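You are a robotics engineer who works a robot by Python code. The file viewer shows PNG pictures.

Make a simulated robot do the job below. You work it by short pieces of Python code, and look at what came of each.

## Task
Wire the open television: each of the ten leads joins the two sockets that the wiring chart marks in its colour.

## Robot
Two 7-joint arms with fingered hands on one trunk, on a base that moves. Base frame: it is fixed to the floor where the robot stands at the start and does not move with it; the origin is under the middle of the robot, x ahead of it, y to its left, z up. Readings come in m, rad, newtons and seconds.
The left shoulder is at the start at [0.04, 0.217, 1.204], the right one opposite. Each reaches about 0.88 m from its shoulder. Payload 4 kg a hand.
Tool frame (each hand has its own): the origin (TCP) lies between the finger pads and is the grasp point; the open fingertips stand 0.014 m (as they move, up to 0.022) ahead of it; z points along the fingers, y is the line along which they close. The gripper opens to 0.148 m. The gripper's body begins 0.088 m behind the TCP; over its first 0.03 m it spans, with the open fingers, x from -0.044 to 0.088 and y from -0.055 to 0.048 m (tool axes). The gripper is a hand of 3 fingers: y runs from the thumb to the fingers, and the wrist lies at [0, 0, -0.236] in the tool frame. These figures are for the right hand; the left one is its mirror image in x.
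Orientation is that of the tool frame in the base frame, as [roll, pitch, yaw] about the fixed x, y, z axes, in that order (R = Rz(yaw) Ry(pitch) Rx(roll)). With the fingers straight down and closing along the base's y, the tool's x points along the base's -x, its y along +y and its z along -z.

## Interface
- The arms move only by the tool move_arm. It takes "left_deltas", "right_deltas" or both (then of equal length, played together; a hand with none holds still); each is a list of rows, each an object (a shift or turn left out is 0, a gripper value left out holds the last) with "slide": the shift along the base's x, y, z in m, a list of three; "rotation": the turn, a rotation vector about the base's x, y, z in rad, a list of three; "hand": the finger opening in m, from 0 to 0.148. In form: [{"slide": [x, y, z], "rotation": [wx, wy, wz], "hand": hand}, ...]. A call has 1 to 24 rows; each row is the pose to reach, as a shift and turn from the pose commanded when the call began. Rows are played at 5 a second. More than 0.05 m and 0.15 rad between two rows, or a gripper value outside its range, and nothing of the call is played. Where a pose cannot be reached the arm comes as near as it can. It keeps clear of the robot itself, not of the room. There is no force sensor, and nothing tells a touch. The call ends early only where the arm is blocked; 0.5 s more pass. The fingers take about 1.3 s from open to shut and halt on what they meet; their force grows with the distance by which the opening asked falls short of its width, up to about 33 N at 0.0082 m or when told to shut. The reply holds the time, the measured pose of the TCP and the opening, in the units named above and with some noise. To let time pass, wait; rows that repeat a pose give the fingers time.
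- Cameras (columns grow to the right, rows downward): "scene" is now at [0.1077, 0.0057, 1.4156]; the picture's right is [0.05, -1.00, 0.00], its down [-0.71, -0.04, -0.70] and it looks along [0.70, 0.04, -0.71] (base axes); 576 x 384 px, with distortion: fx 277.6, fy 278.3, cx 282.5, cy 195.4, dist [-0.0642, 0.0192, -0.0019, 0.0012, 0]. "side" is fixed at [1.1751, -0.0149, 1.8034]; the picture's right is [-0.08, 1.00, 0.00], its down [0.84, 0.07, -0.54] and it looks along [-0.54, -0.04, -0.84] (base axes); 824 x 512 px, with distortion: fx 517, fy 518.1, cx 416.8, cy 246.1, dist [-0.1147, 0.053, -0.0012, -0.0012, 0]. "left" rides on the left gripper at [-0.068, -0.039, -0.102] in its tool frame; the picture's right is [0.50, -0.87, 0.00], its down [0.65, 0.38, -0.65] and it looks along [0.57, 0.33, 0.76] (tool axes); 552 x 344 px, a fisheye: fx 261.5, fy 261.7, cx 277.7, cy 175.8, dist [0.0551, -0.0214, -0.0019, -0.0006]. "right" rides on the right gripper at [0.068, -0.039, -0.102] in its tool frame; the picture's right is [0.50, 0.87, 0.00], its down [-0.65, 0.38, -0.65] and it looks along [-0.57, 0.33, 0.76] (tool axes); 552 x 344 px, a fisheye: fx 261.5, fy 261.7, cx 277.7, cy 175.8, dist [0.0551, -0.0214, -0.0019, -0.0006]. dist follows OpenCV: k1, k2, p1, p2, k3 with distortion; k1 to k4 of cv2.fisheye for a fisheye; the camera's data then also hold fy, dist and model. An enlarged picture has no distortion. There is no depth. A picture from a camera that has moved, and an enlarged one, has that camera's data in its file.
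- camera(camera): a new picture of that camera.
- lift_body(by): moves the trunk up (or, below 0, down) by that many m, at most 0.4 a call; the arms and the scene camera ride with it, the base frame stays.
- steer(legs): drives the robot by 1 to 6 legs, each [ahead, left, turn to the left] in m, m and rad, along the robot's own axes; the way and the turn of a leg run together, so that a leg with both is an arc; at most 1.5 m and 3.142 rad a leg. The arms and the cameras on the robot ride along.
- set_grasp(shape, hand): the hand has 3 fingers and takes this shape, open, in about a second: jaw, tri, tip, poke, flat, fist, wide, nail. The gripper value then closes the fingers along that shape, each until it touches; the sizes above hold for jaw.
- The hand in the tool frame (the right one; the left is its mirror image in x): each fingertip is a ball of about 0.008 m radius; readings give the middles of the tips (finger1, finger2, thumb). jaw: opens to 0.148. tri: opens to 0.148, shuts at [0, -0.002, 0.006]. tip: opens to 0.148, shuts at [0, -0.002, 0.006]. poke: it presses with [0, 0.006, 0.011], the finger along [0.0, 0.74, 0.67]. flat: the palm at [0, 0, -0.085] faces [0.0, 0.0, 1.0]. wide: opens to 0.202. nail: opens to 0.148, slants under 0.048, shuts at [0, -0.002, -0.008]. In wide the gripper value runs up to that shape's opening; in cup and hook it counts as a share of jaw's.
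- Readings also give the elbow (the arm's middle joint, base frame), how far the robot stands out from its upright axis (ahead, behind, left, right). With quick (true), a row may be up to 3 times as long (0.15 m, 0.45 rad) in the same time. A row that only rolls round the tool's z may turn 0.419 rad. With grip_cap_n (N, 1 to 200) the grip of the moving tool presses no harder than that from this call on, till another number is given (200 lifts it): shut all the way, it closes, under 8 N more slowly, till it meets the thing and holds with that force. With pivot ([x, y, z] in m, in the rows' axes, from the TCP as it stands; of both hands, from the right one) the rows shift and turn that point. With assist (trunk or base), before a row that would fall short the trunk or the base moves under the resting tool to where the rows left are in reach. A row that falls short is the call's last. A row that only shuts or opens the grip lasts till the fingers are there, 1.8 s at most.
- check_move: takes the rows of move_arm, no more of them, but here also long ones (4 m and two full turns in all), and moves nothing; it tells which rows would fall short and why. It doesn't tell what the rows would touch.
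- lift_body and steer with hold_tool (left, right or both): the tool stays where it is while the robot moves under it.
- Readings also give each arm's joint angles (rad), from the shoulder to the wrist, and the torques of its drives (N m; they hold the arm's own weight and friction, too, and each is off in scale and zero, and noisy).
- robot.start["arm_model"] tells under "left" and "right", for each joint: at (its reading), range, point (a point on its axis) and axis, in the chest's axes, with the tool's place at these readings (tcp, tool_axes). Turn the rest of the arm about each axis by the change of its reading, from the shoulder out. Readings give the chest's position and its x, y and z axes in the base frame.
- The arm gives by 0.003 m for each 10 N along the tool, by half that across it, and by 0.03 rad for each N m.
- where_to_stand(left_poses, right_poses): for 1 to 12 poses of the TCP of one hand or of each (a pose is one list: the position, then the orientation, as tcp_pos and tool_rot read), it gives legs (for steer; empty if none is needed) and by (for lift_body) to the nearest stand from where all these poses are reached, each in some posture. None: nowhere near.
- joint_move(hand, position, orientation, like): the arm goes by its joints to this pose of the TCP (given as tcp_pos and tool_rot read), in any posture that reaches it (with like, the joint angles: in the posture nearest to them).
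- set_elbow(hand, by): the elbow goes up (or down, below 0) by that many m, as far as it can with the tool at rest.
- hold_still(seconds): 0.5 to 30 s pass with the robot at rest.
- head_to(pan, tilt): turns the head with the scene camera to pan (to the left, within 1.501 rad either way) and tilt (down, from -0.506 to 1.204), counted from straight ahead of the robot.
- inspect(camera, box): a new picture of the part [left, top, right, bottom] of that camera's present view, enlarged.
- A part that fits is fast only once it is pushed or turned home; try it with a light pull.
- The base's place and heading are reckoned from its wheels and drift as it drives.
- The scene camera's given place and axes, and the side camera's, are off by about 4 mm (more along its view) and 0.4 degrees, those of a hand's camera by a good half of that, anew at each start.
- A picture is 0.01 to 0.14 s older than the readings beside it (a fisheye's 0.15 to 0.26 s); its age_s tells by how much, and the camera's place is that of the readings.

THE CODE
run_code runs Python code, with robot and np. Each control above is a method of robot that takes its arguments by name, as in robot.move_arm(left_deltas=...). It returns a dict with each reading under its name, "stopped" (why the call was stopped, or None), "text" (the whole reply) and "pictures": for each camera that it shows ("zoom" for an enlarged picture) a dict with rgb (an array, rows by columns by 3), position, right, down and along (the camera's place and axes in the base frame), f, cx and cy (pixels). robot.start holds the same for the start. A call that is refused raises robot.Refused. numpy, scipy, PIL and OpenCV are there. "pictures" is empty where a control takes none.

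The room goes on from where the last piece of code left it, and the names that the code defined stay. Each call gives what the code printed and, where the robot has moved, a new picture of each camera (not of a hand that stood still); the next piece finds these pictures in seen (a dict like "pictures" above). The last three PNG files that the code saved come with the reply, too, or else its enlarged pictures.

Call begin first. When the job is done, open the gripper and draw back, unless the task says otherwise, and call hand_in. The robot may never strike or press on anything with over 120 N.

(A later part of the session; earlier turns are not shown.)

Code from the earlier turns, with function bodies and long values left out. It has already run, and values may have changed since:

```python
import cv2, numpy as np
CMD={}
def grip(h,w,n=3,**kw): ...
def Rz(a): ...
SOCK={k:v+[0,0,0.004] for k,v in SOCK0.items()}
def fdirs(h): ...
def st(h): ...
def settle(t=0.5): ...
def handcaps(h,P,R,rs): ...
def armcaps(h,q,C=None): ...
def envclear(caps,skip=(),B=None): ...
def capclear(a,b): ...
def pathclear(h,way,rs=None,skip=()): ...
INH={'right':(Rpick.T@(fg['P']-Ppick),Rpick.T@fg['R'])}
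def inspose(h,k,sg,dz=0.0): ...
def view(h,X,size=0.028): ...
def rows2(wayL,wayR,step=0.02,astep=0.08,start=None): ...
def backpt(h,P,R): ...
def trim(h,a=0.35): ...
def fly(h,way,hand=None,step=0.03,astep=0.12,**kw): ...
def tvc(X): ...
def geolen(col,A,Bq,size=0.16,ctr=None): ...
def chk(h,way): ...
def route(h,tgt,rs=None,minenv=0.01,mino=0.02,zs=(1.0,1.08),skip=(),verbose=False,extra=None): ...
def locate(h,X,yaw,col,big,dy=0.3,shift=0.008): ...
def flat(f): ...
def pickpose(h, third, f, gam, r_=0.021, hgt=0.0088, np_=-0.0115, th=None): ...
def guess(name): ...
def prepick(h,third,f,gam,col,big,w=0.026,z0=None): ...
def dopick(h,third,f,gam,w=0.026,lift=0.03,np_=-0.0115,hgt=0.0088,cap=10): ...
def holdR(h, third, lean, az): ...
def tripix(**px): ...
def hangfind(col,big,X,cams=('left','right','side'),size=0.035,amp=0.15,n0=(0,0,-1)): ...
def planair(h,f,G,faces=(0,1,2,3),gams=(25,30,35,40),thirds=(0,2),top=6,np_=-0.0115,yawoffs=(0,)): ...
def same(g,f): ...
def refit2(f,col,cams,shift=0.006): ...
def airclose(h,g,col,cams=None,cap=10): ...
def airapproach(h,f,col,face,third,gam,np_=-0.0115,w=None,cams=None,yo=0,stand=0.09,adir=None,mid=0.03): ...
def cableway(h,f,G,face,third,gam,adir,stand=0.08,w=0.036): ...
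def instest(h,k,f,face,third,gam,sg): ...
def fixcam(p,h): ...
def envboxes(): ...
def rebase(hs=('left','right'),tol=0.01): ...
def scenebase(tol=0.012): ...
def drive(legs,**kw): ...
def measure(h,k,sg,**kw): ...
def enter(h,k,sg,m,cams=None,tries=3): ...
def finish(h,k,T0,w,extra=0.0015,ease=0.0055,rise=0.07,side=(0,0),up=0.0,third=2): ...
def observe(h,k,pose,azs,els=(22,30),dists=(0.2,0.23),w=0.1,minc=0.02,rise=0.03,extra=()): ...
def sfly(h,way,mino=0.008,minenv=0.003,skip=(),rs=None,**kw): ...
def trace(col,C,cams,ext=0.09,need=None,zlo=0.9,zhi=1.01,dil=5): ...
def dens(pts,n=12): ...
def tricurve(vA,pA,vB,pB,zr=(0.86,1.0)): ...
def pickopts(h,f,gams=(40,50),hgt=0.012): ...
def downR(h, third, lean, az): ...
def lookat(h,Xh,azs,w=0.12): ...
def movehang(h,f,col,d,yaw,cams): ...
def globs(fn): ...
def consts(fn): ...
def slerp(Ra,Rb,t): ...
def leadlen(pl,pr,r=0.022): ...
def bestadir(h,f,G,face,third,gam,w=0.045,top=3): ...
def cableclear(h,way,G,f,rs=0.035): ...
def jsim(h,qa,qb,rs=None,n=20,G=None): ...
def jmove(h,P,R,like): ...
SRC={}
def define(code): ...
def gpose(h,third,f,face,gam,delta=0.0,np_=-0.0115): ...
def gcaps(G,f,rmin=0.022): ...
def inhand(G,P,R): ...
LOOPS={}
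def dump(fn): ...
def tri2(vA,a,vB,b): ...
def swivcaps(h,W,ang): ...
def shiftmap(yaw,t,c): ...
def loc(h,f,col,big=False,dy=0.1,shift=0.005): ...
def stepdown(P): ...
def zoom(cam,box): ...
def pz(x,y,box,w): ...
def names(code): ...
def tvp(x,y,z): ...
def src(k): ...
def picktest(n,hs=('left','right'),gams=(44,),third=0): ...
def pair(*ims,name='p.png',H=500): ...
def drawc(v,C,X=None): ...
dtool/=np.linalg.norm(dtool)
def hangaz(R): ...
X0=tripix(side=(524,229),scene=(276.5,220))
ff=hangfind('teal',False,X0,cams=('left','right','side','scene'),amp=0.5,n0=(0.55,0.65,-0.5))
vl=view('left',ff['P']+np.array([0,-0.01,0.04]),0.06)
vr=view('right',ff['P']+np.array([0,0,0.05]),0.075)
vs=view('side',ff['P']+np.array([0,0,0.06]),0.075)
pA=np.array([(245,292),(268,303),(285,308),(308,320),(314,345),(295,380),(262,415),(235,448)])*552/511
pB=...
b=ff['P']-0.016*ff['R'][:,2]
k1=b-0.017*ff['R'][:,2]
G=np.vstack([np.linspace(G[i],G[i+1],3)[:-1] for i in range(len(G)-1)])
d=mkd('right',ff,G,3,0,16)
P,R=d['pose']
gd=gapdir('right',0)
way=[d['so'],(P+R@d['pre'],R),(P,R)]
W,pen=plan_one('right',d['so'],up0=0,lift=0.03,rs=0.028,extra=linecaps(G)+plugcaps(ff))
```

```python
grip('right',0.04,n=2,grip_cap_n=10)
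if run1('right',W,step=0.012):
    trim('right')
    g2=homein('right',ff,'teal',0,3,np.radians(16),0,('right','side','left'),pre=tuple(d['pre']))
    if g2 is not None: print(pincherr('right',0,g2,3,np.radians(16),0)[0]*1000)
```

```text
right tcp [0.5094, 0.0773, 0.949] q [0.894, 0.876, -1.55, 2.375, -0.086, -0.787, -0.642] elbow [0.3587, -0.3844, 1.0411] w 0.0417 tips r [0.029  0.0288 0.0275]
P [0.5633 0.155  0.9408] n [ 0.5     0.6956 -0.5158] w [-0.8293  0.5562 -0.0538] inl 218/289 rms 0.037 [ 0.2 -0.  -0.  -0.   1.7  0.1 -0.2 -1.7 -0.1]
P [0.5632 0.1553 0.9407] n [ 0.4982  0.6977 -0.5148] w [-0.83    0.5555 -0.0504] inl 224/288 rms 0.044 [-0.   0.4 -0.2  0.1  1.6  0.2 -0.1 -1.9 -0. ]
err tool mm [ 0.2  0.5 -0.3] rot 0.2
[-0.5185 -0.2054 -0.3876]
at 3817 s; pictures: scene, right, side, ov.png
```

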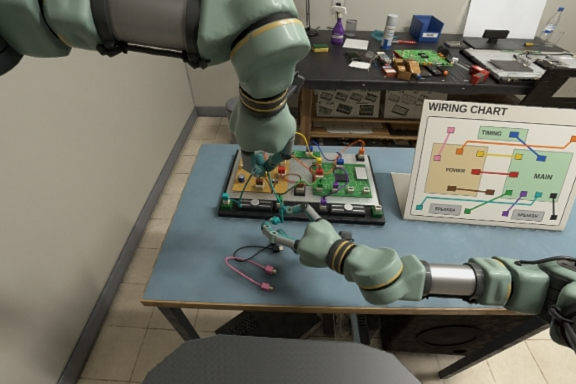

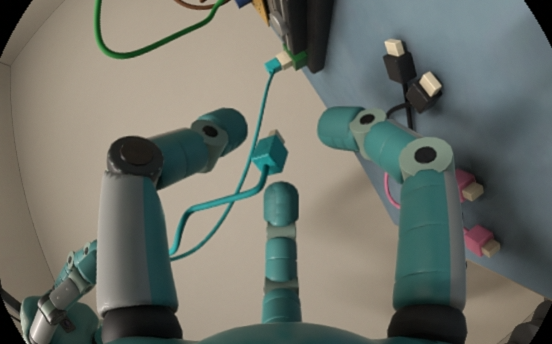

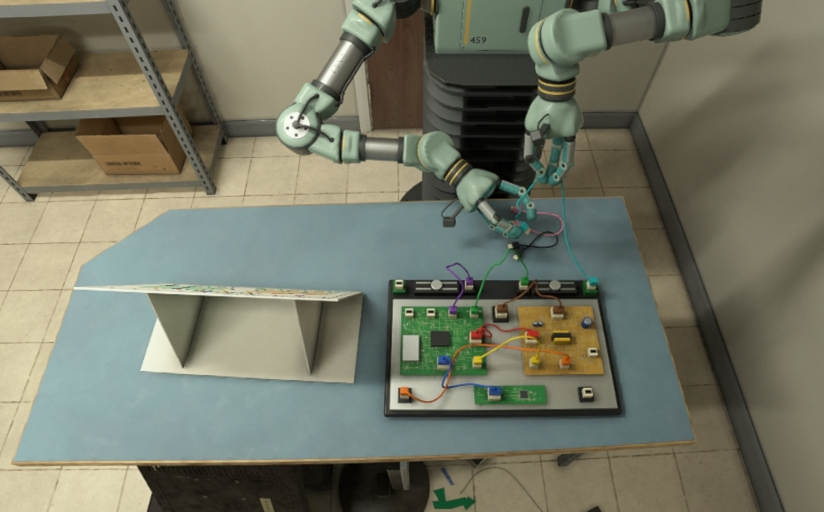

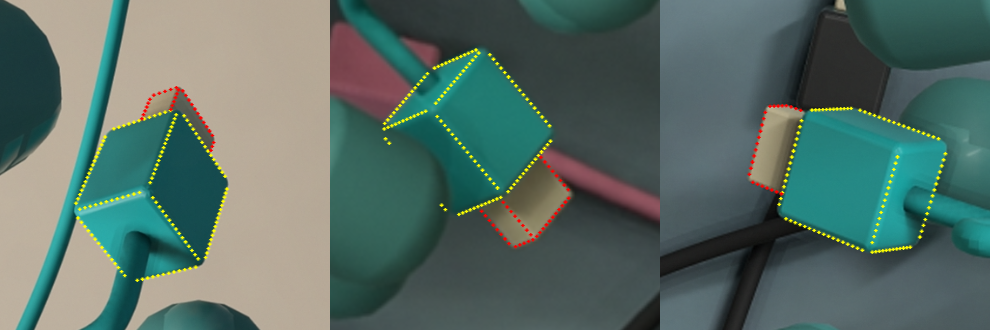

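```python
gg=airclose('right',g2,'teal',cams=('right','side','left'));GAP['right']=0;THIRD['right']=0;st('right')
grip('right',0.0,n=2,grip_cap_n=8)
insinfo('right','teal1')
```

```text
0.0096
P [0.5623 0.1555 0.9474] n [ 0.5901  0.7329 -0.3385] w [-0.7932  0.6046 -0.0736] inl 106/164 rms 0.056 [ 0.5503  0.1619  0.0257 -0.8254  0.1976  0.6189  0.2108 -0.3608 -0.4281]
z in plug [-0.09  0.06  0.99] tips [[12.4, -0.7, -9.1], [5.0, 11.6, -10.6], [5.5, -12.1, -8.3]]
right tcp [0.5541, 0.1417, 0.9409] q [1.0, 0.679, -1.581, 2.182, -0.005, -0.78, -0.644] elbow [0.4067, -0.3236, 1.0346] w 0.0088 tips r [0.0009 0.014  0.0128]
right teal1 sg 1 third az -176 gap az 3 (0.0009, 'plug_purple1') {'green': 0.044, 'purple': 0.011, 'brown': 0.1, 'red': 0.058, 'yellow': 0.098, 'blue': 0.085, 'orange': 0.073} (array([ 1.27,  0.33, -1.08,  1.07,  1.8 , -2.02, -0.77]), 0.73)
right teal1 sg -1 third az 3 gap az -176 (-0.0045, 'plug_purple1') {'green': 0.032, 'purple': -0.003, 'brown': 0.09, 'red': 0.058, 'yellow': 0.04, 'blue': 0.043, 'orange': 0.062} None
at 3821 s; pictures: scene, right, side, ov.png
```

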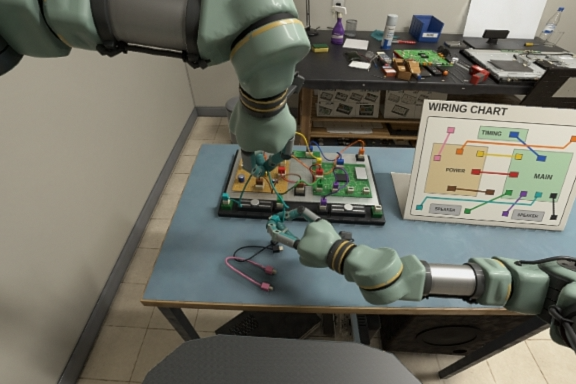

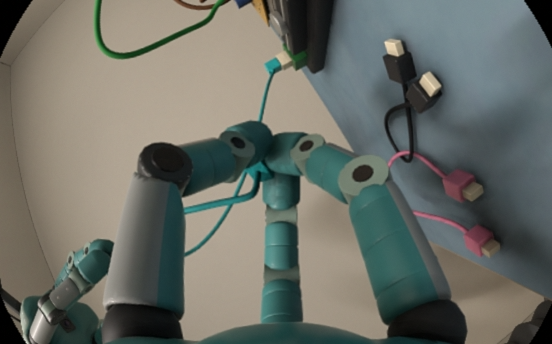

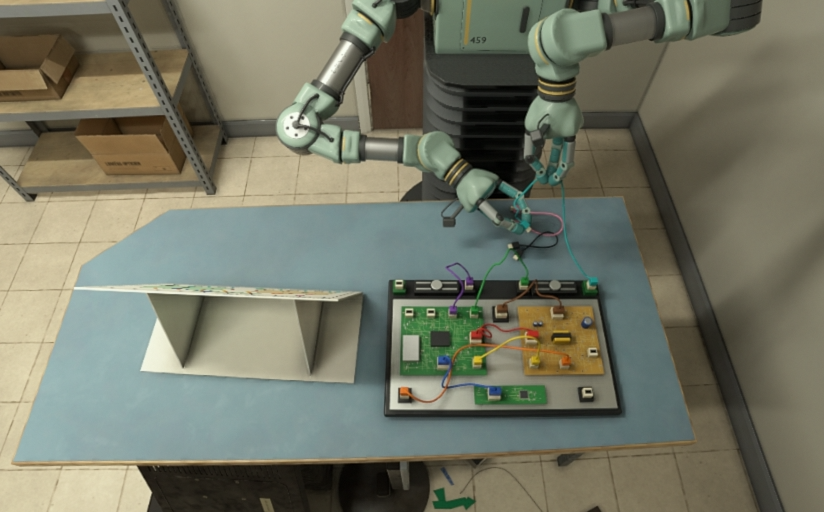

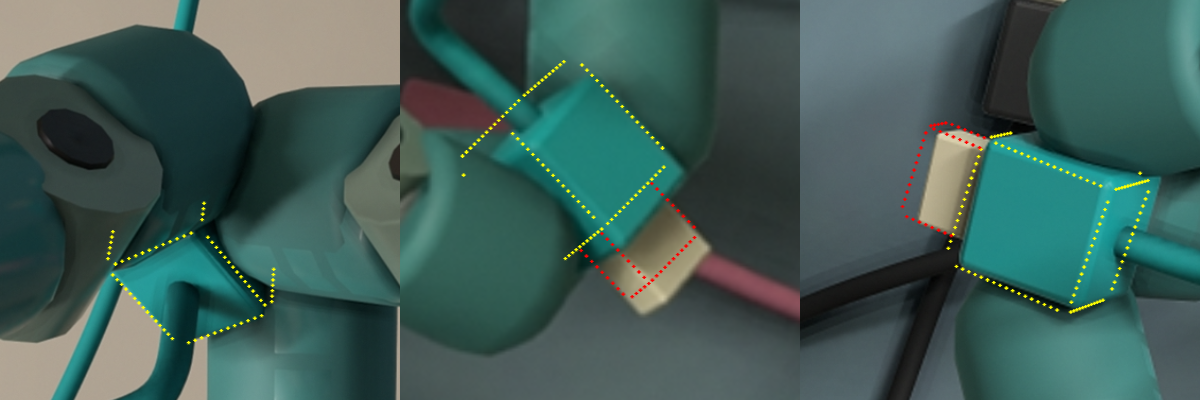

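```python
g3=refit2(dict(gg,P=gg['P']+np.array([0.001,0.001,-0.0015]),R=g2['R']),'teal',('right','side','left'),shift=0.003)
g4=heldfit('right',g3,'teal',('right','side','left'))
```

```text
P [0.5631 0.156  0.9475] n [ 0.561   0.7432 -0.3645] w [-0.7987  0.6018 -0.0021] inl 105/171 rms 0.063 [-0.1 -0.1  0.   0.   1.4  0.2  0.  -1.3 -0.3]
P [0.5621 0.1559 0.9468] n [ 0.5221  0.7569 -0.3932] w [-0.8313  0.5547 -0.0361] inl 124/184 rms 0.055 [ 0.1479 -0.0101  0.3914  0.3329  1.5588  0.1491 -0.5078 -1.5601 -0.5575]
z in plug [-0.14 -0.01  0.99] tips [[11.3, -2.5, -8.9], [4.7, 11.5, -8.4], [4.6, -14.2, -8.4]]
at 3821 s; pictures: ov.png
```

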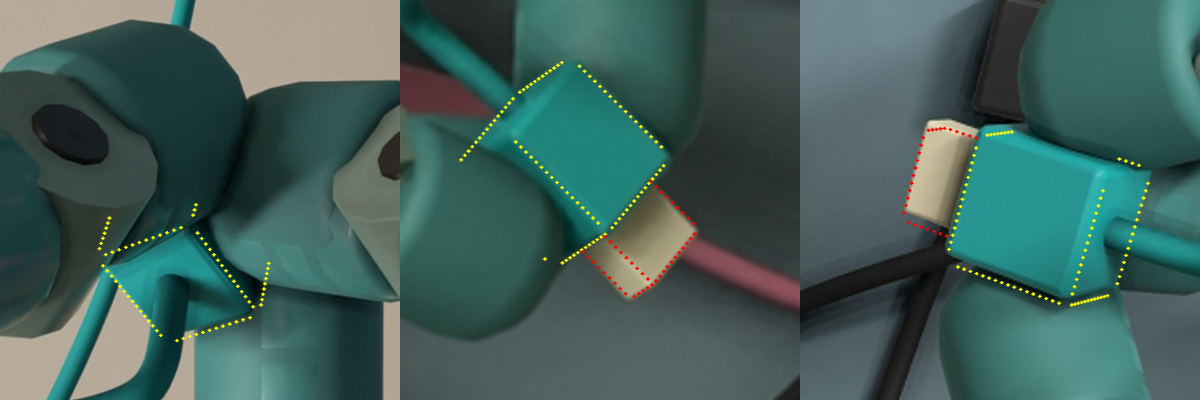

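```python
grip('right',0.04,n=4,grip_cap_n=10);INH.pop('right');settle(2.0)
g3=refit2(g2,'teal',('right','side','left'),shift=0.008)
if g3['inl']>0.65*g3['n']:
    for it in range(2):
        e,Rg,Rn=pincherr('right',0,g3,3,np.radians(21),0);t=Rg@fdirs('right')[0];nn=g3['R'][:,2];t=t-nn*(t@nn);t/=np.linalg.norm(t)
        e=e-0.003*t;print((e*1000).round(1))
        if np.linalg.norm(e)<0.001 and it: break
        fly('right',[(CMD['right'][0]+e,Rg)],step=0.003,astep=0.03);settle(1.0)
        g3=refit2(g3,'teal',('right','side','left'),shift=0.004)
    gg=airclose('right',g3,'teal',cams=('right','side','left'),cap=8);st('right')
    gg=heldfit('right',refit2(gg,'teal',('right','side','left'),shift=0.003),'teal',('right','side','left'))
```

```text
P [0.5633 0.1552 0.9407] n [ 0.5188  0.6845 -0.5121] w [-0.8524  0.4596 -0.2492] inl 245/301 rms 0.047 [ 0.   0.3 -0.2  0.2  1.6  0.2 -0.2 -1.9 -0. ]
[1.5 1.  1.8]
P [0.5637 0.155  0.9417] n [ 0.519   0.6844 -0.5121] w [-0.8522  0.4604 -0.2484] inl 247/279 rms 0.050 [ 0.1  0.1  0.   0.4  1.7  0.1 -0.5 -1.8 -0.1]
[ 0.7 -0.3  0. ]
0.0102
P [0.5608 0.1565 0.9456] n [ 0.5183  0.7466 -0.4171] w [-0.8537  0.4232 -0.3033] inl 145/204 rms 0.057 [ 0.1613 -0.0735  0.3351  0.2469  1.8024  0.1319 -0.5222 -1.6873 -0.3406]
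z in plug [-0.25 -0.02  0.97] tips [[12.9, -1.6, -8.8], [1.6, 11.1, -9.0], [2.6, -13.7, -9.8]]
right tcp [0.556, 0.1411, 0.943] q [0.986, 0.7, -1.592, 2.122, -0.236, -0.606, -0.754] elbow [0.402, -0.3306, 1.0306] w 0.0109 tips r [0.0037 0.0145 0.0139]
P [0.5608 0.1565 0.9456] n [ 0.5186  0.7457 -0.4183] w [-0.8537  0.425  -0.3009] inl 147/204 rms 0.057 [ 0.2 -0.1  0.3  0.3  1.8  0.2 -0.5 -1.7 -0.4]
P [0.5608 0.1565 0.9456] n [ 0.5181  0.7459 -0.4186] w [-0.854   0.4242 -0.3011] inl 146/204 rms 0.056 [ 0.2012 -0.076   0.2678  0.2606  1.7744  0.1597 -0.4613 -1.6987 -0.4258]
z in plug [-0.25 -0.02  0.97] tips [[12.9, -1.7, -8.8], [1.7, 11.0, -9.0], [2.5, -13.8, -9.8]]
at 3832 s; pictures: scene, right, side, ov.png
```

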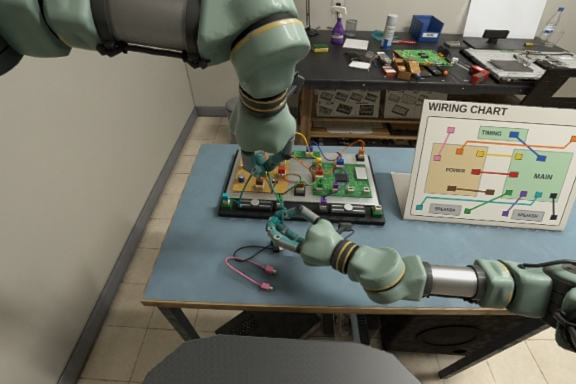

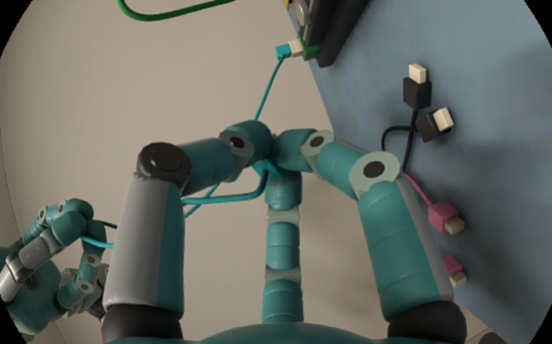

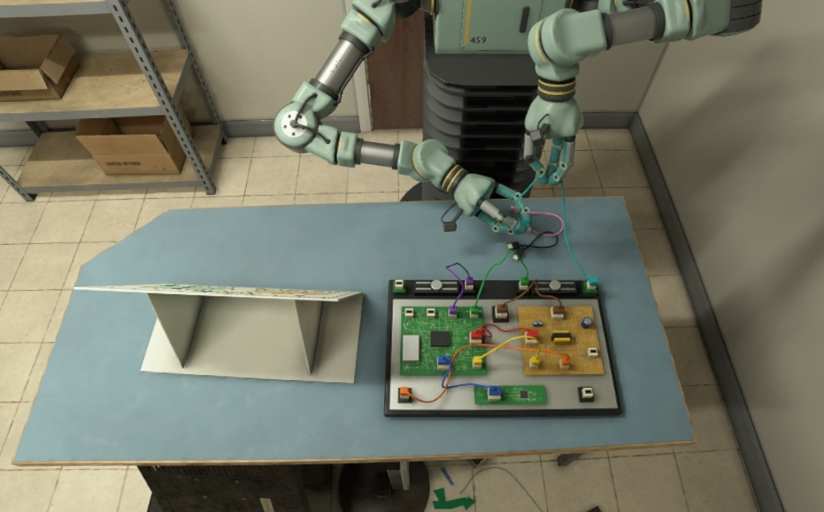

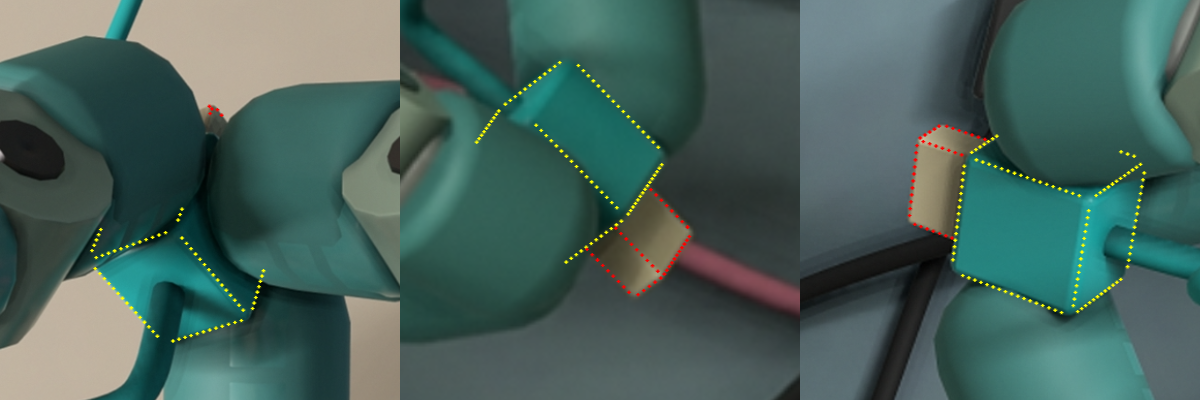

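```python
GAP['right']=0;THIRD['right']=0
insinfo('right','teal1')
tg=inspose('right','teal1',1,0.008);Pl,Rl=CMD['left'];Pr,Rr=CMD['right']
zl=-np.array([np.cos(np.radians(115))*np.sin(0.4),np.sin(np.radians(115))*np.sin(0.4),np.cos(0.4)])
ax=np.cross(Rl[:,2],zl);Rl3=cv2.Rodrigues(ax/np.linalg.norm(ax)*np.arccos(Rl[:,2]@zl))[0]@Rl
Rl3=Rl3@Rz(-0.3);print((Rl3@dtool).round(2))
W={'left':[(tvp(-100,78,1100),slerp(Rl,Rl3,0.6)),(tvp(-85,78,1100),Rl3),(tvp(-30,75,1105),Rl3),(tvp(45,65,1090),Rl3)],
   'right':[(tvp(-120,5,985),slerp(Rr,tg[1],0.25)),(tvp(-105,-30,1035),slerp(Rr,tg[1],0.6)),(tvp(-45,-48,1060),slerp(Rr,tg[1],0.9)),(tvp(45,-62,1050),tg[1])]}
rows=rows2(W['left'],W['right'],step=0.015,astep=0.15)
print([int(np.linalg.norm(r['left'][0]-backpt('right',*r['right']))*1000) for r in rows])
print([int(np.linalg.norm(r['left'][0]-SOCK['teal2']-[0,0,0.008])*1000) for r in rows])
print(ev(rows))
```

```text
right teal1 sg 1 third az -179 gap az 0 (0.0013, 'plug_purple1') {'green': 0.041, 'purple': 0.007, 'brown': 0.097, 'red': 0.058, 'yellow': 0.099, 'blue': 0.083, 'orange': 0.072} (array([ 1.38,  0.43, -1.42,  1.3 ,  1.71, -1.74, -0.61]), 0.83)
right teal1 sg -1 third az 0 gap az -179 (-0.001, 'plug_purple1') {'green': 0.037, 'purple': 0.004, 'brown': 0.094, 'red': 0.061, 'yellow': 0.042, 'blue': 0.039, 'orange': 0.061} None
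[-0.21 -0.92  0.32]
[147, 140, 134, 130, 127, 122, 120, 118, 118, 119, 120, 121, 123, 125, 127, 127, 128, 128, 129, 129, 130, 131]
[255, 254, 252, 251, 249, 248, 247, 246, 245, 244, 241, 239, 238, 237, 236, 234, 232, 231, 230, 230, 230, 231]
{'env': (0.0589, 'table'), 'hands': 0.0423, 'dist': 0, 'arm': (0.1008, 'table'), 'body': 0.081, 'ikleft': True, 'qleft': array([ 1.78,  0.31, -1.61,  1.08, -1.69,  1.58, -1.04]), 'ikright': True, 'qright': array([ 1.71,  0.28, -1.56,  1.24,  2.05, -1.87, -0.46]), 'L': 0.0, 'th': 0, 'loops': 0.053}
at 3832 s; pictures: none, as the robot has not moved
```

```python
import time
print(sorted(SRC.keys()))
import inspect
for n in ['run2','run1','ev','holdscan','eyepick','plan_one','measure']:
    try: print(src(n))
    except Exception as e: print(n,e)
```

```text
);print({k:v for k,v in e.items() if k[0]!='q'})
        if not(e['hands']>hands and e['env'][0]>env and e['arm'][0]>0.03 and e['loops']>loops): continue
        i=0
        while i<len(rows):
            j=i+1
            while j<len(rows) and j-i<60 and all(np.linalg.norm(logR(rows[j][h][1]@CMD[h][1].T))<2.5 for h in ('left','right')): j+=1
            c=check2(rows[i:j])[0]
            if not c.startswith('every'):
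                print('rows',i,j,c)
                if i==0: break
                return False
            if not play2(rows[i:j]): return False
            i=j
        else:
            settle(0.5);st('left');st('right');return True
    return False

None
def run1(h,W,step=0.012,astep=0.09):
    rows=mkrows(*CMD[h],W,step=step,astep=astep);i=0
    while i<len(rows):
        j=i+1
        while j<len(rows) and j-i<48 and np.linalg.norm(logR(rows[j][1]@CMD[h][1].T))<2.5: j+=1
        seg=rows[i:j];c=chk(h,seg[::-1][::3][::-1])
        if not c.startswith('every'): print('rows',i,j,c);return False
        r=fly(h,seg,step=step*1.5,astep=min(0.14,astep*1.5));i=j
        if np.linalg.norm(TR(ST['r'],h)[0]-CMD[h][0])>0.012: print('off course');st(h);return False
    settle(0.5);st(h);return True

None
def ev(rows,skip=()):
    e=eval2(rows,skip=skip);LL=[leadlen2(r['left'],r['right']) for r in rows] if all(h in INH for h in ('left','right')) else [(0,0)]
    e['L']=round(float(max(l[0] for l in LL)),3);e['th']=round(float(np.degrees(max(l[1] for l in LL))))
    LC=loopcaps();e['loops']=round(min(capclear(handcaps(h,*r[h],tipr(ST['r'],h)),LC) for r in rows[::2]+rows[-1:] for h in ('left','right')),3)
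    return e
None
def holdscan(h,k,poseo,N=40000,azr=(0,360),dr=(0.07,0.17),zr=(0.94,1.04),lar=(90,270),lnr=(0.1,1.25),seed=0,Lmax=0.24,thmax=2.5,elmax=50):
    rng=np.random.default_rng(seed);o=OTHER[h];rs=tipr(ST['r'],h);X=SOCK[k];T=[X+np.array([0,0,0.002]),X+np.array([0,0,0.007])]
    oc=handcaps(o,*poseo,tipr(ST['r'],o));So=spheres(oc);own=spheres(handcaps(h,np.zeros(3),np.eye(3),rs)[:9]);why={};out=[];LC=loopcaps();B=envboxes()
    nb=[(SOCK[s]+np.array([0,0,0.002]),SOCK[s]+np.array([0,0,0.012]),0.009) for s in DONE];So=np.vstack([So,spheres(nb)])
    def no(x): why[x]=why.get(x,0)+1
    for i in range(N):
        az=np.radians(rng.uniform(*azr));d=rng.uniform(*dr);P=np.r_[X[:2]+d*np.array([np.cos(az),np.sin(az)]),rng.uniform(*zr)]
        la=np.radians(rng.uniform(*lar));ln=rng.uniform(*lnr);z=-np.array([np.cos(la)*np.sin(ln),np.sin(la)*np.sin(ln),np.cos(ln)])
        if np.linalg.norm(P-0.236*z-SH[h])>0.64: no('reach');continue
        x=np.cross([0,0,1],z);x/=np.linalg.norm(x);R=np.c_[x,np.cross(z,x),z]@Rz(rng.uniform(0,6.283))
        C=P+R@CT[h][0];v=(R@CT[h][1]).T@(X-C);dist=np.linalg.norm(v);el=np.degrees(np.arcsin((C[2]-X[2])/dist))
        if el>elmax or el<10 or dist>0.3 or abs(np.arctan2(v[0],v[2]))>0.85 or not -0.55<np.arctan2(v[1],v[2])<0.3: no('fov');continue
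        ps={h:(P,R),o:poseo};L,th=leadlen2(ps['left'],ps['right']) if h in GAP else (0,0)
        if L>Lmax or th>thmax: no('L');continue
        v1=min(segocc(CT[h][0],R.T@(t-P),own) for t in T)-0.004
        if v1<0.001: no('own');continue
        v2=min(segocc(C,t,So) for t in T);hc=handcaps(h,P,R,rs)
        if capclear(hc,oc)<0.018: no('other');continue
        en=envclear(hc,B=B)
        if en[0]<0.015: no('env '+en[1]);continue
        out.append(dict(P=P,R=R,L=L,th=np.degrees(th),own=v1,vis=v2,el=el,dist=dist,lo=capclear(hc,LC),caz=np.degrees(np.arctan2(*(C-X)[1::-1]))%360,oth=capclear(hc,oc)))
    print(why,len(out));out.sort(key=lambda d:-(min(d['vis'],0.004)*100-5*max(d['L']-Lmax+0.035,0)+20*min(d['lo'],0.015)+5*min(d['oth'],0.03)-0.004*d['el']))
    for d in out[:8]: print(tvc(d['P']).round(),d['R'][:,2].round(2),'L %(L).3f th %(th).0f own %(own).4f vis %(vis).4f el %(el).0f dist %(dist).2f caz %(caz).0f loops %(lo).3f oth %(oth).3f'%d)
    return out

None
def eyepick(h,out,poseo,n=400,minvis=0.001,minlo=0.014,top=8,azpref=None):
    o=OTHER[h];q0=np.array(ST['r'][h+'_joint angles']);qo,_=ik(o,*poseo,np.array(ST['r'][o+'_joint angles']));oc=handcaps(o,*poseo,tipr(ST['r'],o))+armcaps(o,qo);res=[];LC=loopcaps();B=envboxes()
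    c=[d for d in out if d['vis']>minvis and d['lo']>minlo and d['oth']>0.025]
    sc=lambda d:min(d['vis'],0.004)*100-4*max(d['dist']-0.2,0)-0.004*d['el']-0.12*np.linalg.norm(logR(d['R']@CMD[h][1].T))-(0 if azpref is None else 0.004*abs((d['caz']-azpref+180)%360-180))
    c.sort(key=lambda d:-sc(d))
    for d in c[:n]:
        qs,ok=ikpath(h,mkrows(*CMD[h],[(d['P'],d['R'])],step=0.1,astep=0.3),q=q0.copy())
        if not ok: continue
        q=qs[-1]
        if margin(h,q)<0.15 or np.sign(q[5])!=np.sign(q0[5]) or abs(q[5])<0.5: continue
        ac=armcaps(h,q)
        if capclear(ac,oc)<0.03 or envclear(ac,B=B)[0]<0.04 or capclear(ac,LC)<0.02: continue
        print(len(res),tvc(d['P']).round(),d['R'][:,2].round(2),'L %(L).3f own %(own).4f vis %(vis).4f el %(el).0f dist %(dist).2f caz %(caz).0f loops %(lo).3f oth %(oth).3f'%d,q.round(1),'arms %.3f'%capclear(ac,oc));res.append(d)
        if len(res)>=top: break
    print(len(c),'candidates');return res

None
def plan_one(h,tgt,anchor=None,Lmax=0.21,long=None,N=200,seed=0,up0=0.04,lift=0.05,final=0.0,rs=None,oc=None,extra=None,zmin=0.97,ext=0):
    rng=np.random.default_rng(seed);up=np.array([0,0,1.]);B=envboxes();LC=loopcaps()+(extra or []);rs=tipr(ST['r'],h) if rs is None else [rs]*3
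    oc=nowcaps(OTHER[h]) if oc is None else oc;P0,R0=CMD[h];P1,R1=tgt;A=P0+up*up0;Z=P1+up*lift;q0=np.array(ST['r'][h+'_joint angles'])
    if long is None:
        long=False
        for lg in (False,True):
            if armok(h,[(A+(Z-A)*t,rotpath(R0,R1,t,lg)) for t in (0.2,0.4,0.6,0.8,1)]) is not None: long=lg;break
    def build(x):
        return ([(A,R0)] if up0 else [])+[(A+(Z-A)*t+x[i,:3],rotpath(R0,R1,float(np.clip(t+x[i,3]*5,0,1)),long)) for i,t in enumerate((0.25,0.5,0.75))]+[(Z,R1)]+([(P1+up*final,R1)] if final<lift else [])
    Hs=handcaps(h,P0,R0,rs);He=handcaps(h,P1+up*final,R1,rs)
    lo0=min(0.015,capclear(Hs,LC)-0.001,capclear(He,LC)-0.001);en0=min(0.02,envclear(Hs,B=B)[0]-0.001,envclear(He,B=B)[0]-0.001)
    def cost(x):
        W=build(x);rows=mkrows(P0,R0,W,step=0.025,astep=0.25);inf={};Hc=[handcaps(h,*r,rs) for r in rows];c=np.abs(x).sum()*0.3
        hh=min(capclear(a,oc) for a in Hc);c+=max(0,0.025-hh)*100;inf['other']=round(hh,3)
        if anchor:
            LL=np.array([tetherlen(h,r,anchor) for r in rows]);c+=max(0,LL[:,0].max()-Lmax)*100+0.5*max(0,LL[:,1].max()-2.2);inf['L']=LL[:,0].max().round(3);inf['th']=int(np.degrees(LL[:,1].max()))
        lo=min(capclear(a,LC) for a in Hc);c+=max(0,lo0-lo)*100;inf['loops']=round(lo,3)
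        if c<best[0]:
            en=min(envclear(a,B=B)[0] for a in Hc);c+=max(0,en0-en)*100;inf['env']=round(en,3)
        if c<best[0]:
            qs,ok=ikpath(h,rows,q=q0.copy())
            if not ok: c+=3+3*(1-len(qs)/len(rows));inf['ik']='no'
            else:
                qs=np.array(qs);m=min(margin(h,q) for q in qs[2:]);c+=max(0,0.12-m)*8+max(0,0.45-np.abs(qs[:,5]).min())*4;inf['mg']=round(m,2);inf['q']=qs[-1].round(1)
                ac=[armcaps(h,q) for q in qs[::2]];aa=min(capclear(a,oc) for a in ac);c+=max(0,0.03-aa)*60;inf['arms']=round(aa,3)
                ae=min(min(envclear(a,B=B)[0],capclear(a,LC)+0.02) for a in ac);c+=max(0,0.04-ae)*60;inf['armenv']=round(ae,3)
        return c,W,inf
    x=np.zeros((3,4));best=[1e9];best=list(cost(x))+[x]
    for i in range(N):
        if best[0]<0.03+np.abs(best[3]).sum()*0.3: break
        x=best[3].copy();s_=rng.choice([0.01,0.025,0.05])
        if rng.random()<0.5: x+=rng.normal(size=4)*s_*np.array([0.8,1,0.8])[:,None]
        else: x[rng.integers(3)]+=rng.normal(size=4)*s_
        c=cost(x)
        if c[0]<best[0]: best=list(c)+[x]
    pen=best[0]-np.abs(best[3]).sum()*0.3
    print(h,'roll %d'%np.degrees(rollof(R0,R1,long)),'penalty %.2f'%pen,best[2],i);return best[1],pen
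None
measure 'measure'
at 3832 s; pictures: none, as the robot has not moved
```

```python
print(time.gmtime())
print(sorted(SRC.keys()))
src('run2')
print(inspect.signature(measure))
for w in W: print({h:(tvc(w[h][0]).round(),w[h][1][:,2].round(2)) for h in w})
```

```text
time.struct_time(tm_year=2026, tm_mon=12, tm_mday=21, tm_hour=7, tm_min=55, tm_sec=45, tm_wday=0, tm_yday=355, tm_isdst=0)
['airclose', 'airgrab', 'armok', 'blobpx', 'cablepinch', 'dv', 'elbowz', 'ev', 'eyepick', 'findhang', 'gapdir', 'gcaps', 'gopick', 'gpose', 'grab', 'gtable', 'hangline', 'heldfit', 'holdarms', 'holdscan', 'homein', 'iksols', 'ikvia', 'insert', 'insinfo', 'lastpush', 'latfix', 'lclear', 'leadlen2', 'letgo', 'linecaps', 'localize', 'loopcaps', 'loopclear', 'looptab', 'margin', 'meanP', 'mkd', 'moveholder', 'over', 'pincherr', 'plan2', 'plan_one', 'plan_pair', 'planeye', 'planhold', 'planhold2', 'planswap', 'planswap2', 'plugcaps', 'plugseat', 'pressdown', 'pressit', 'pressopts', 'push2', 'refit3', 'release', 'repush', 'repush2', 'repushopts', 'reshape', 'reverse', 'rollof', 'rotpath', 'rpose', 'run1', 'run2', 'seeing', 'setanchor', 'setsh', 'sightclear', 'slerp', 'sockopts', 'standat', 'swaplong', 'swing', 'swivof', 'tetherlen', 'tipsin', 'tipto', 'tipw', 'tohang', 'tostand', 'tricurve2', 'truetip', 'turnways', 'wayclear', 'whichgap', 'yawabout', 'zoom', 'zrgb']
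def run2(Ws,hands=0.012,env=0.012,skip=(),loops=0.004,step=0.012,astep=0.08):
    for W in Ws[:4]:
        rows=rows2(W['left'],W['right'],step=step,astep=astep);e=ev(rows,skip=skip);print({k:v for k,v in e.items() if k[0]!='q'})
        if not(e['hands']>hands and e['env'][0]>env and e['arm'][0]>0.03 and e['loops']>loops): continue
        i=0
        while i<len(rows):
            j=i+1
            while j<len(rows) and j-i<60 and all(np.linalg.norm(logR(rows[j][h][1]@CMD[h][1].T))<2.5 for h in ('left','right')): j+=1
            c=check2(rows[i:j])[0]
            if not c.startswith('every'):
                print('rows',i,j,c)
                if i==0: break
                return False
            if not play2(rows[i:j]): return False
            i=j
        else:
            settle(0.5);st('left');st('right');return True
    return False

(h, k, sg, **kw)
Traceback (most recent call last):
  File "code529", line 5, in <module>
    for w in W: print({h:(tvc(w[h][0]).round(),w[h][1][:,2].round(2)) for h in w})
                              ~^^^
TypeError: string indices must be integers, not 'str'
at 3832 s; pictures: none, as the robot has not moved
```

```python
a=robot.camera(camera='scene')['pictures']['scene']['rgb'];b=robot.camera(camera='side')['pictures']['side']['rgb']
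pair(a,b,H=600)
st('left');st('right')
```

```text
left tcp [0.5573, 0.1699, 1.1054] q [2.086, 0.33, -1.794, 1.888, -1.99, 1.74, -0.578] elbow [0.3971, 0.407, 1.3684] w 0.0001 tips r [0.0059 0.0101 0.0083]
right tcp [0.556, 0.1411, 0.943] q [0.986, 0.7, -1.592, 2.122, -0.236, -0.606, -0.754] elbow [0.402, -0.3306, 1.0306] w 0.0109 tips r [0.0037 0.0145 0.0139]
at 3832 s; pictures: p.png
```

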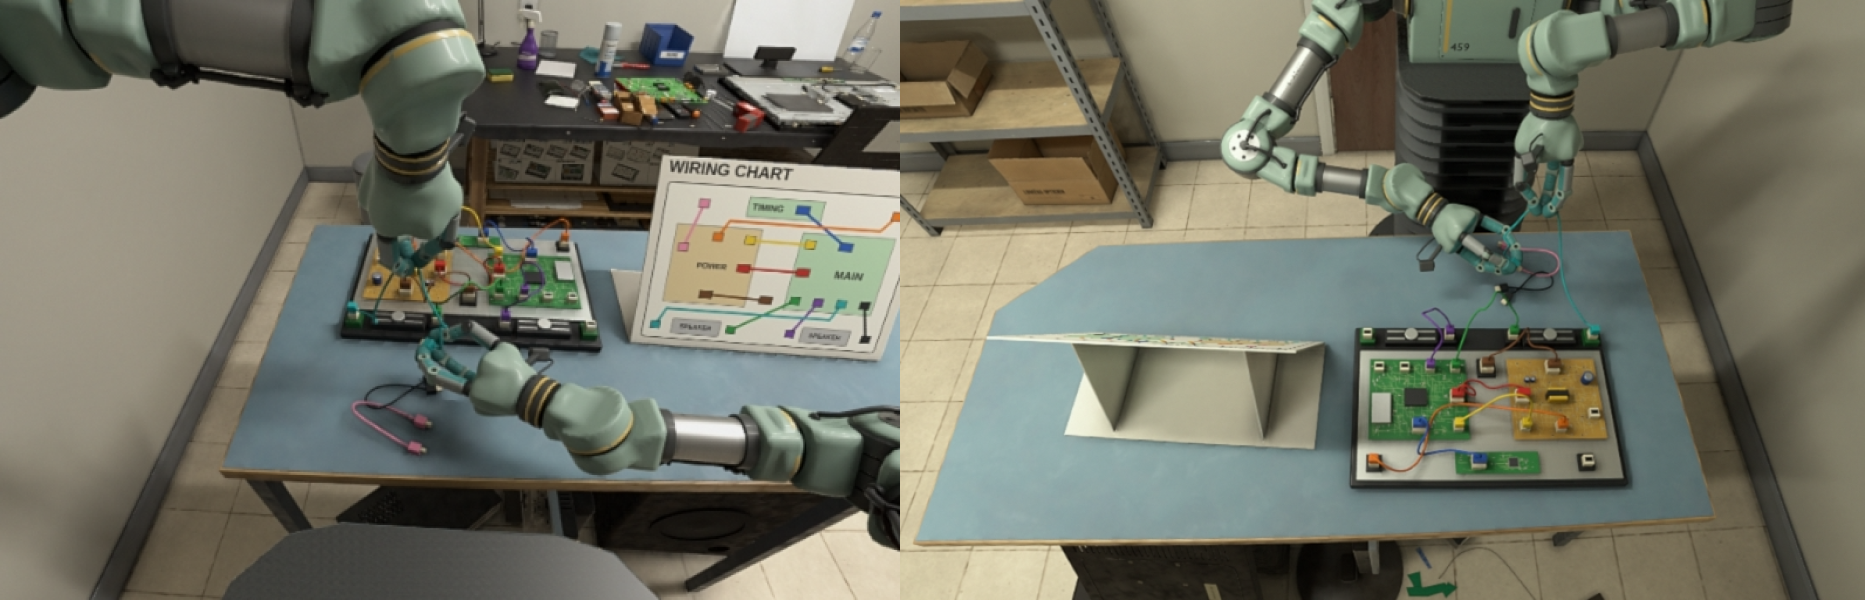

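```python
for h in W:
    for P,R in W[h]: print(h,tvc(P).round(),R[:,2].round(2))
print(ev(rows2(W['left'],W['right'],step=0.008)))
print(tvc(tg[0]).round(),tg[1].round(2))
for k in LOOPS: print(k,type(LOOPS[k]),np.array([tvc(p).round() for p in np.array(LOOPS[k])[::max(1,len(LOOPS[k])//6)]]).tolist())
print(INH.keys(),GAP,THIRD)
```

```text
left [-100.   78. 1100.] [ 0.21 -0.17 -0.96]
left [ -85.   78. 1100.] [ 0.16 -0.35 -0.92]
left [ -30.   75. 1105.] [ 0.16 -0.35 -0.92]
left [  45.   65. 1090.] [ 0.16 -0.35 -0.92]
right [-120.    5.  985.] [ 0.63  0.65 -0.43]
right [-105.  -30. 1035.] [ 0.58  0.33 -0.74]
right [ -45.  -48. 1060.] [ 0.36  0.07 -0.93]
right [  45.  -62. 1050.] [ 0.25 -0.   -0.97]
{'env': (0.055, 'table'), 'hands': 0.0423, 'dist': 0, 'arm': (0.0934, 'table'), 'body': 0.081, 'ikleft': True, 'qleft': array([ 1.78,  0.31, -1.61,  1.08, -1.69,  1.58, -1.04]), 'ikright': True, 'qright': array([ 1.72,  0.28, -1.57,  1.24,  2.06, -1.86, -0.46]), 'L': 0.0, 'th': 0, 'loops': 0.052}
[  53. -134.  917.] [[-0.83 -0.49  0.25]
 [-0.51  0.86 -0.  ]
 [-0.21 -0.13 -0.97]]
green <class 'numpy.ndarray'> [[63.0, -49.0, 913.0], [39.0, -39.0, 941.0], [4.0, -21.0, 959.0], [-14.0, 8.0, 980.0], [-26.0, 33.0, 961.0], [-6.0, 55.0, 930.0]]
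purple <class 'numpy.ndarray'> [[61.0, -87.0, 908.0], [53.0, -82.0, 928.0], [51.0, -77.0, 949.0], [48.0, -75.0, 968.0], [35.0, -84.0, 981.0], [18.0, -97.0, 979.0], [4.0, -96.0, 972.0], [-8.0, -86.0, 958.0], [-10.0, -71.0, 944.0], [-4.0, -58.0, 927.0], [-2.0, -51.0, 909.0]]
brown <class 'numpy.ndarray'> [[58.0, 9.0, 911.0], [57.0, 17.0, 930.0], [51.0, 37.0, 939.0], [37.0, 55.0, 940.0], [20.0, 69.0, 935.0], [26.0, 76.0, 917.0], [32.0, 82.0, 898.0], [33.0, 86.0, 897.0], [43.0, 95.0, 916.0], [53.0, 110.0, 930.0], [59.0, 119.0, 913.0]]
red <class 'numpy.ndarray'> [[116.0, -47.0, 911.0], [114.0, -41.0, 930.0], [120.0, -23.0, 921.0], [121.0, -27.0, 902.0], [103.0, -34.0, 892.0], [93.0, -19.0, 883.0], [97.0, 1.0, 876.0], [98.0, 24.0, 880.0], [97.0, 45.0, 887.0], [105.0, 58.0, 902.0]]
yellow <class 'numpy.ndarray'> [[164.0, -48.0, 911.0], [160.0, -31.0, 925.0], [157.0, -17.0, 943.0], [157.0, -9.0, 964.0], [156.0, 1.0, 984.0], [157.0, 18.0, 998.0], [160.0, 39.0, 993.0], [159.0, 50.0, 975.0], [165.0, 55.0, 955.0], [165.0, 57.0, 933.0], [163.0, 59.0, 911.0]]
blue <class 'numpy.ndarray'> [[163.0, -110.0, 912.0], [172.0, -104.0, 931.0], [190.0, -103.0, 918.0], [206.0, -110.0, 901.0], [209.0, -104.0, 881.0], [205.0, -82.0, 881.0], [208.0, -62.0, 895.0], [215.0, -47.0, 912.0], [224.0, -31.0, 927.0], [222.0, -20.0, 912.0]]
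orange <class 'numpy.ndarray'> [[170.0, 115.0, 909.0], [161.0, 72.0, 938.0], [145.0, 13.0, 920.0], [129.0, -41.0, 889.0], [156.0, -89.0, 885.0], [209.0, -108.0, 887.0], [243.0, -146.0, 909.0], [225.0, -180.0, 911.0]]
dict_keys(['right']) {'right': 0} {'right': 0, 'left': 0}
at 3832 s; pictures: none, as the robot has not moved
```

```python
W1={h:W[h][:2] for h in W}
print(run2([W1],step=0.006))
pair(zrgb('scene',[190,90,400,290]),zrgb('side',[430,100,680,350]),H=700)
```

```text
{'env': (0.0533, 'table'), 'hands': 0.0588, 'dist': 0, 'arm': (0.0901, 'table'), 'body': 0.081, 'ikleft': True, 'ikright': True, 'L': 0.0, 'th': 0, 'loops': 0.052}
left tcp [0.5772, 0.1731, 1.1003] q [1.836, 0.581, -1.553, 1.787, -1.765, 1.524, -0.555] elbow [0.3866, 0.4909, 1.2831] w 0.0001 tips r [0.0059 0.0101 0.0083]
right tcp [0.5653, 0.0633, 1.0358] q [1.604, 0.59, -1.55, 2.34, 1.417, -1.695, -0.127] elbow [0.4679, -0.2895, 1.2076] w 0.0113 tips r [0.0029 0.0136 0.0139]
True
at 3838 s; pictures: scene, right, left, side, p.png
```

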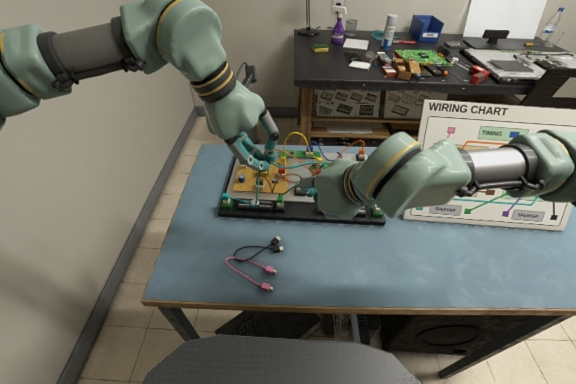

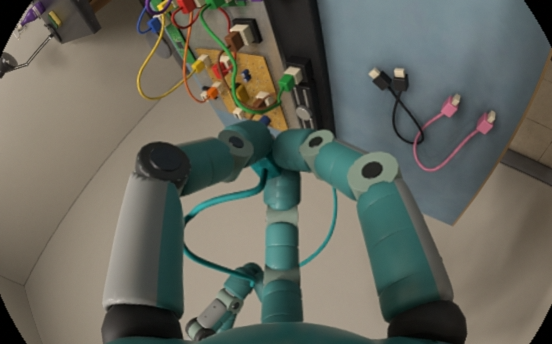

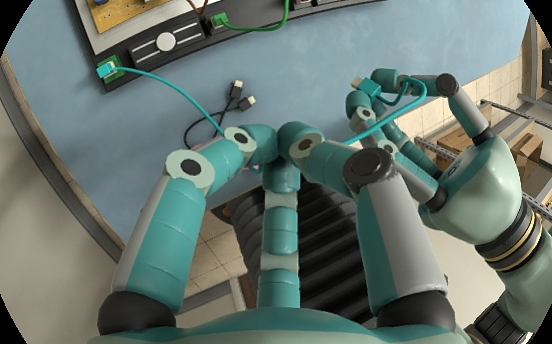

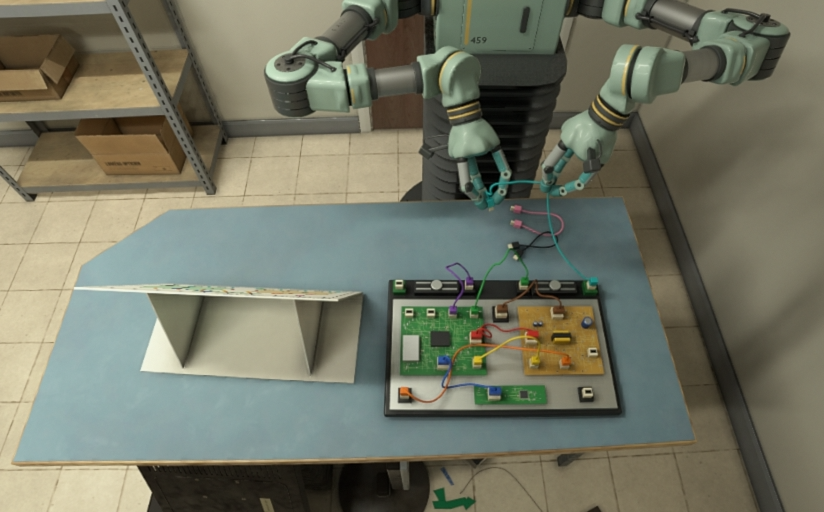

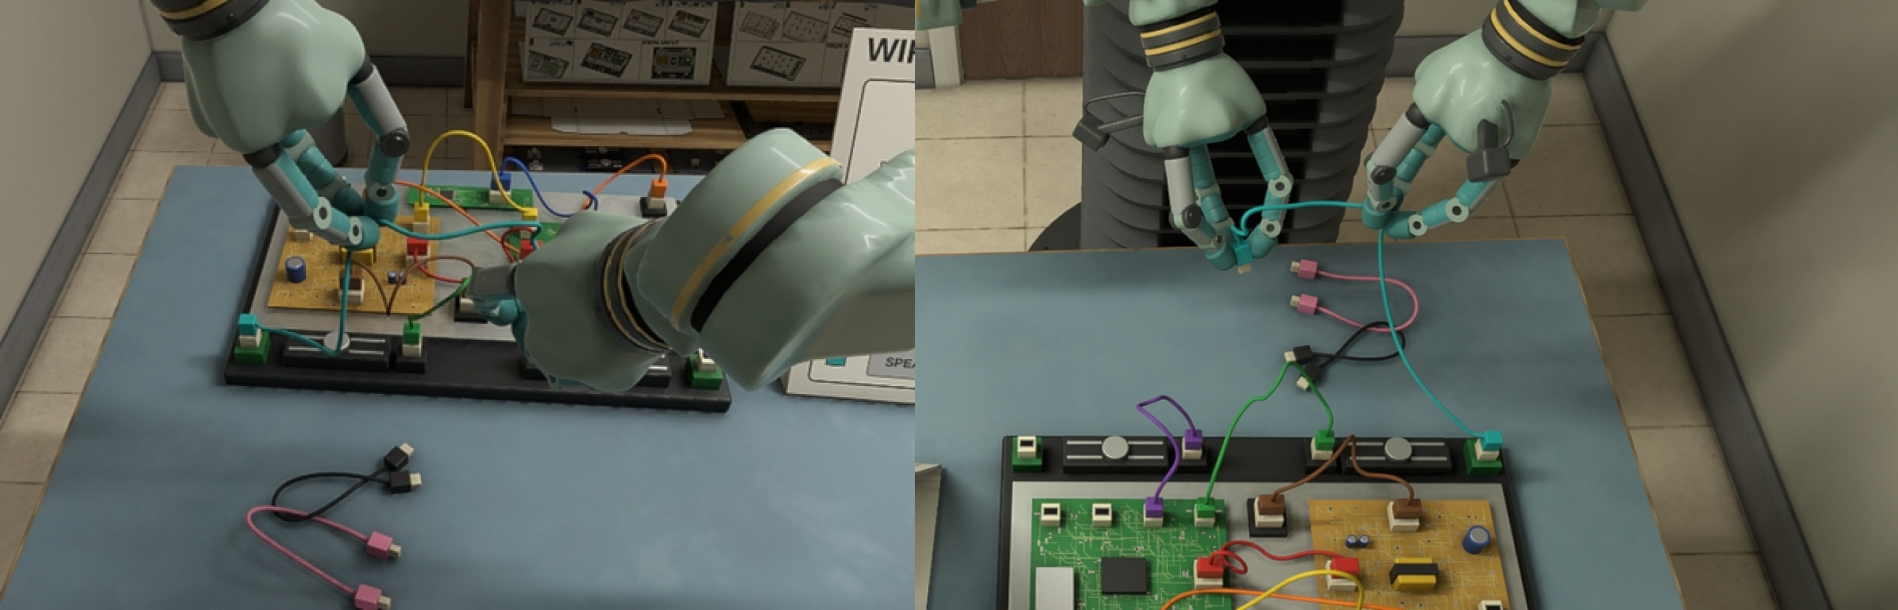

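```python
W2={h:W[h][2:] for h in W}
print(run2([W2],step=0.006))
pair(zrgb('scene',[190,60,420,260]),zrgb('side',[400,150,680,420]),H=700)
```

```text
{'env': (0.122, 'plug_green1'), 'hands': 0.0429, 'dist': 0, 'arm': (0.2443, 'chart'), 'body': 0.161, 'ikleft': True, 'ikright': True, 'L': 0.0, 'th': 0, 'loops': 0.056}
left tcp [0.706, 0.1695, 1.0905] q [1.791, 0.325, -1.611, 1.119, -1.698, 1.574, -1.009] elbow [0.4345, 0.4093, 1.2751] w 0.0001 tips r [0.0059 0.0101 0.0083]
right tcp [0.7164, 0.0424, 1.0501] q [1.744, 0.298, -1.599, 1.281, 2.072, -1.834, -0.452] elbow [0.4911, -0.1861, 1.2579] w 0.0102 tips r [0.0035 0.0139 0.0137]
True
at 3846 s; pictures: scene, right, left, side, p.png
```

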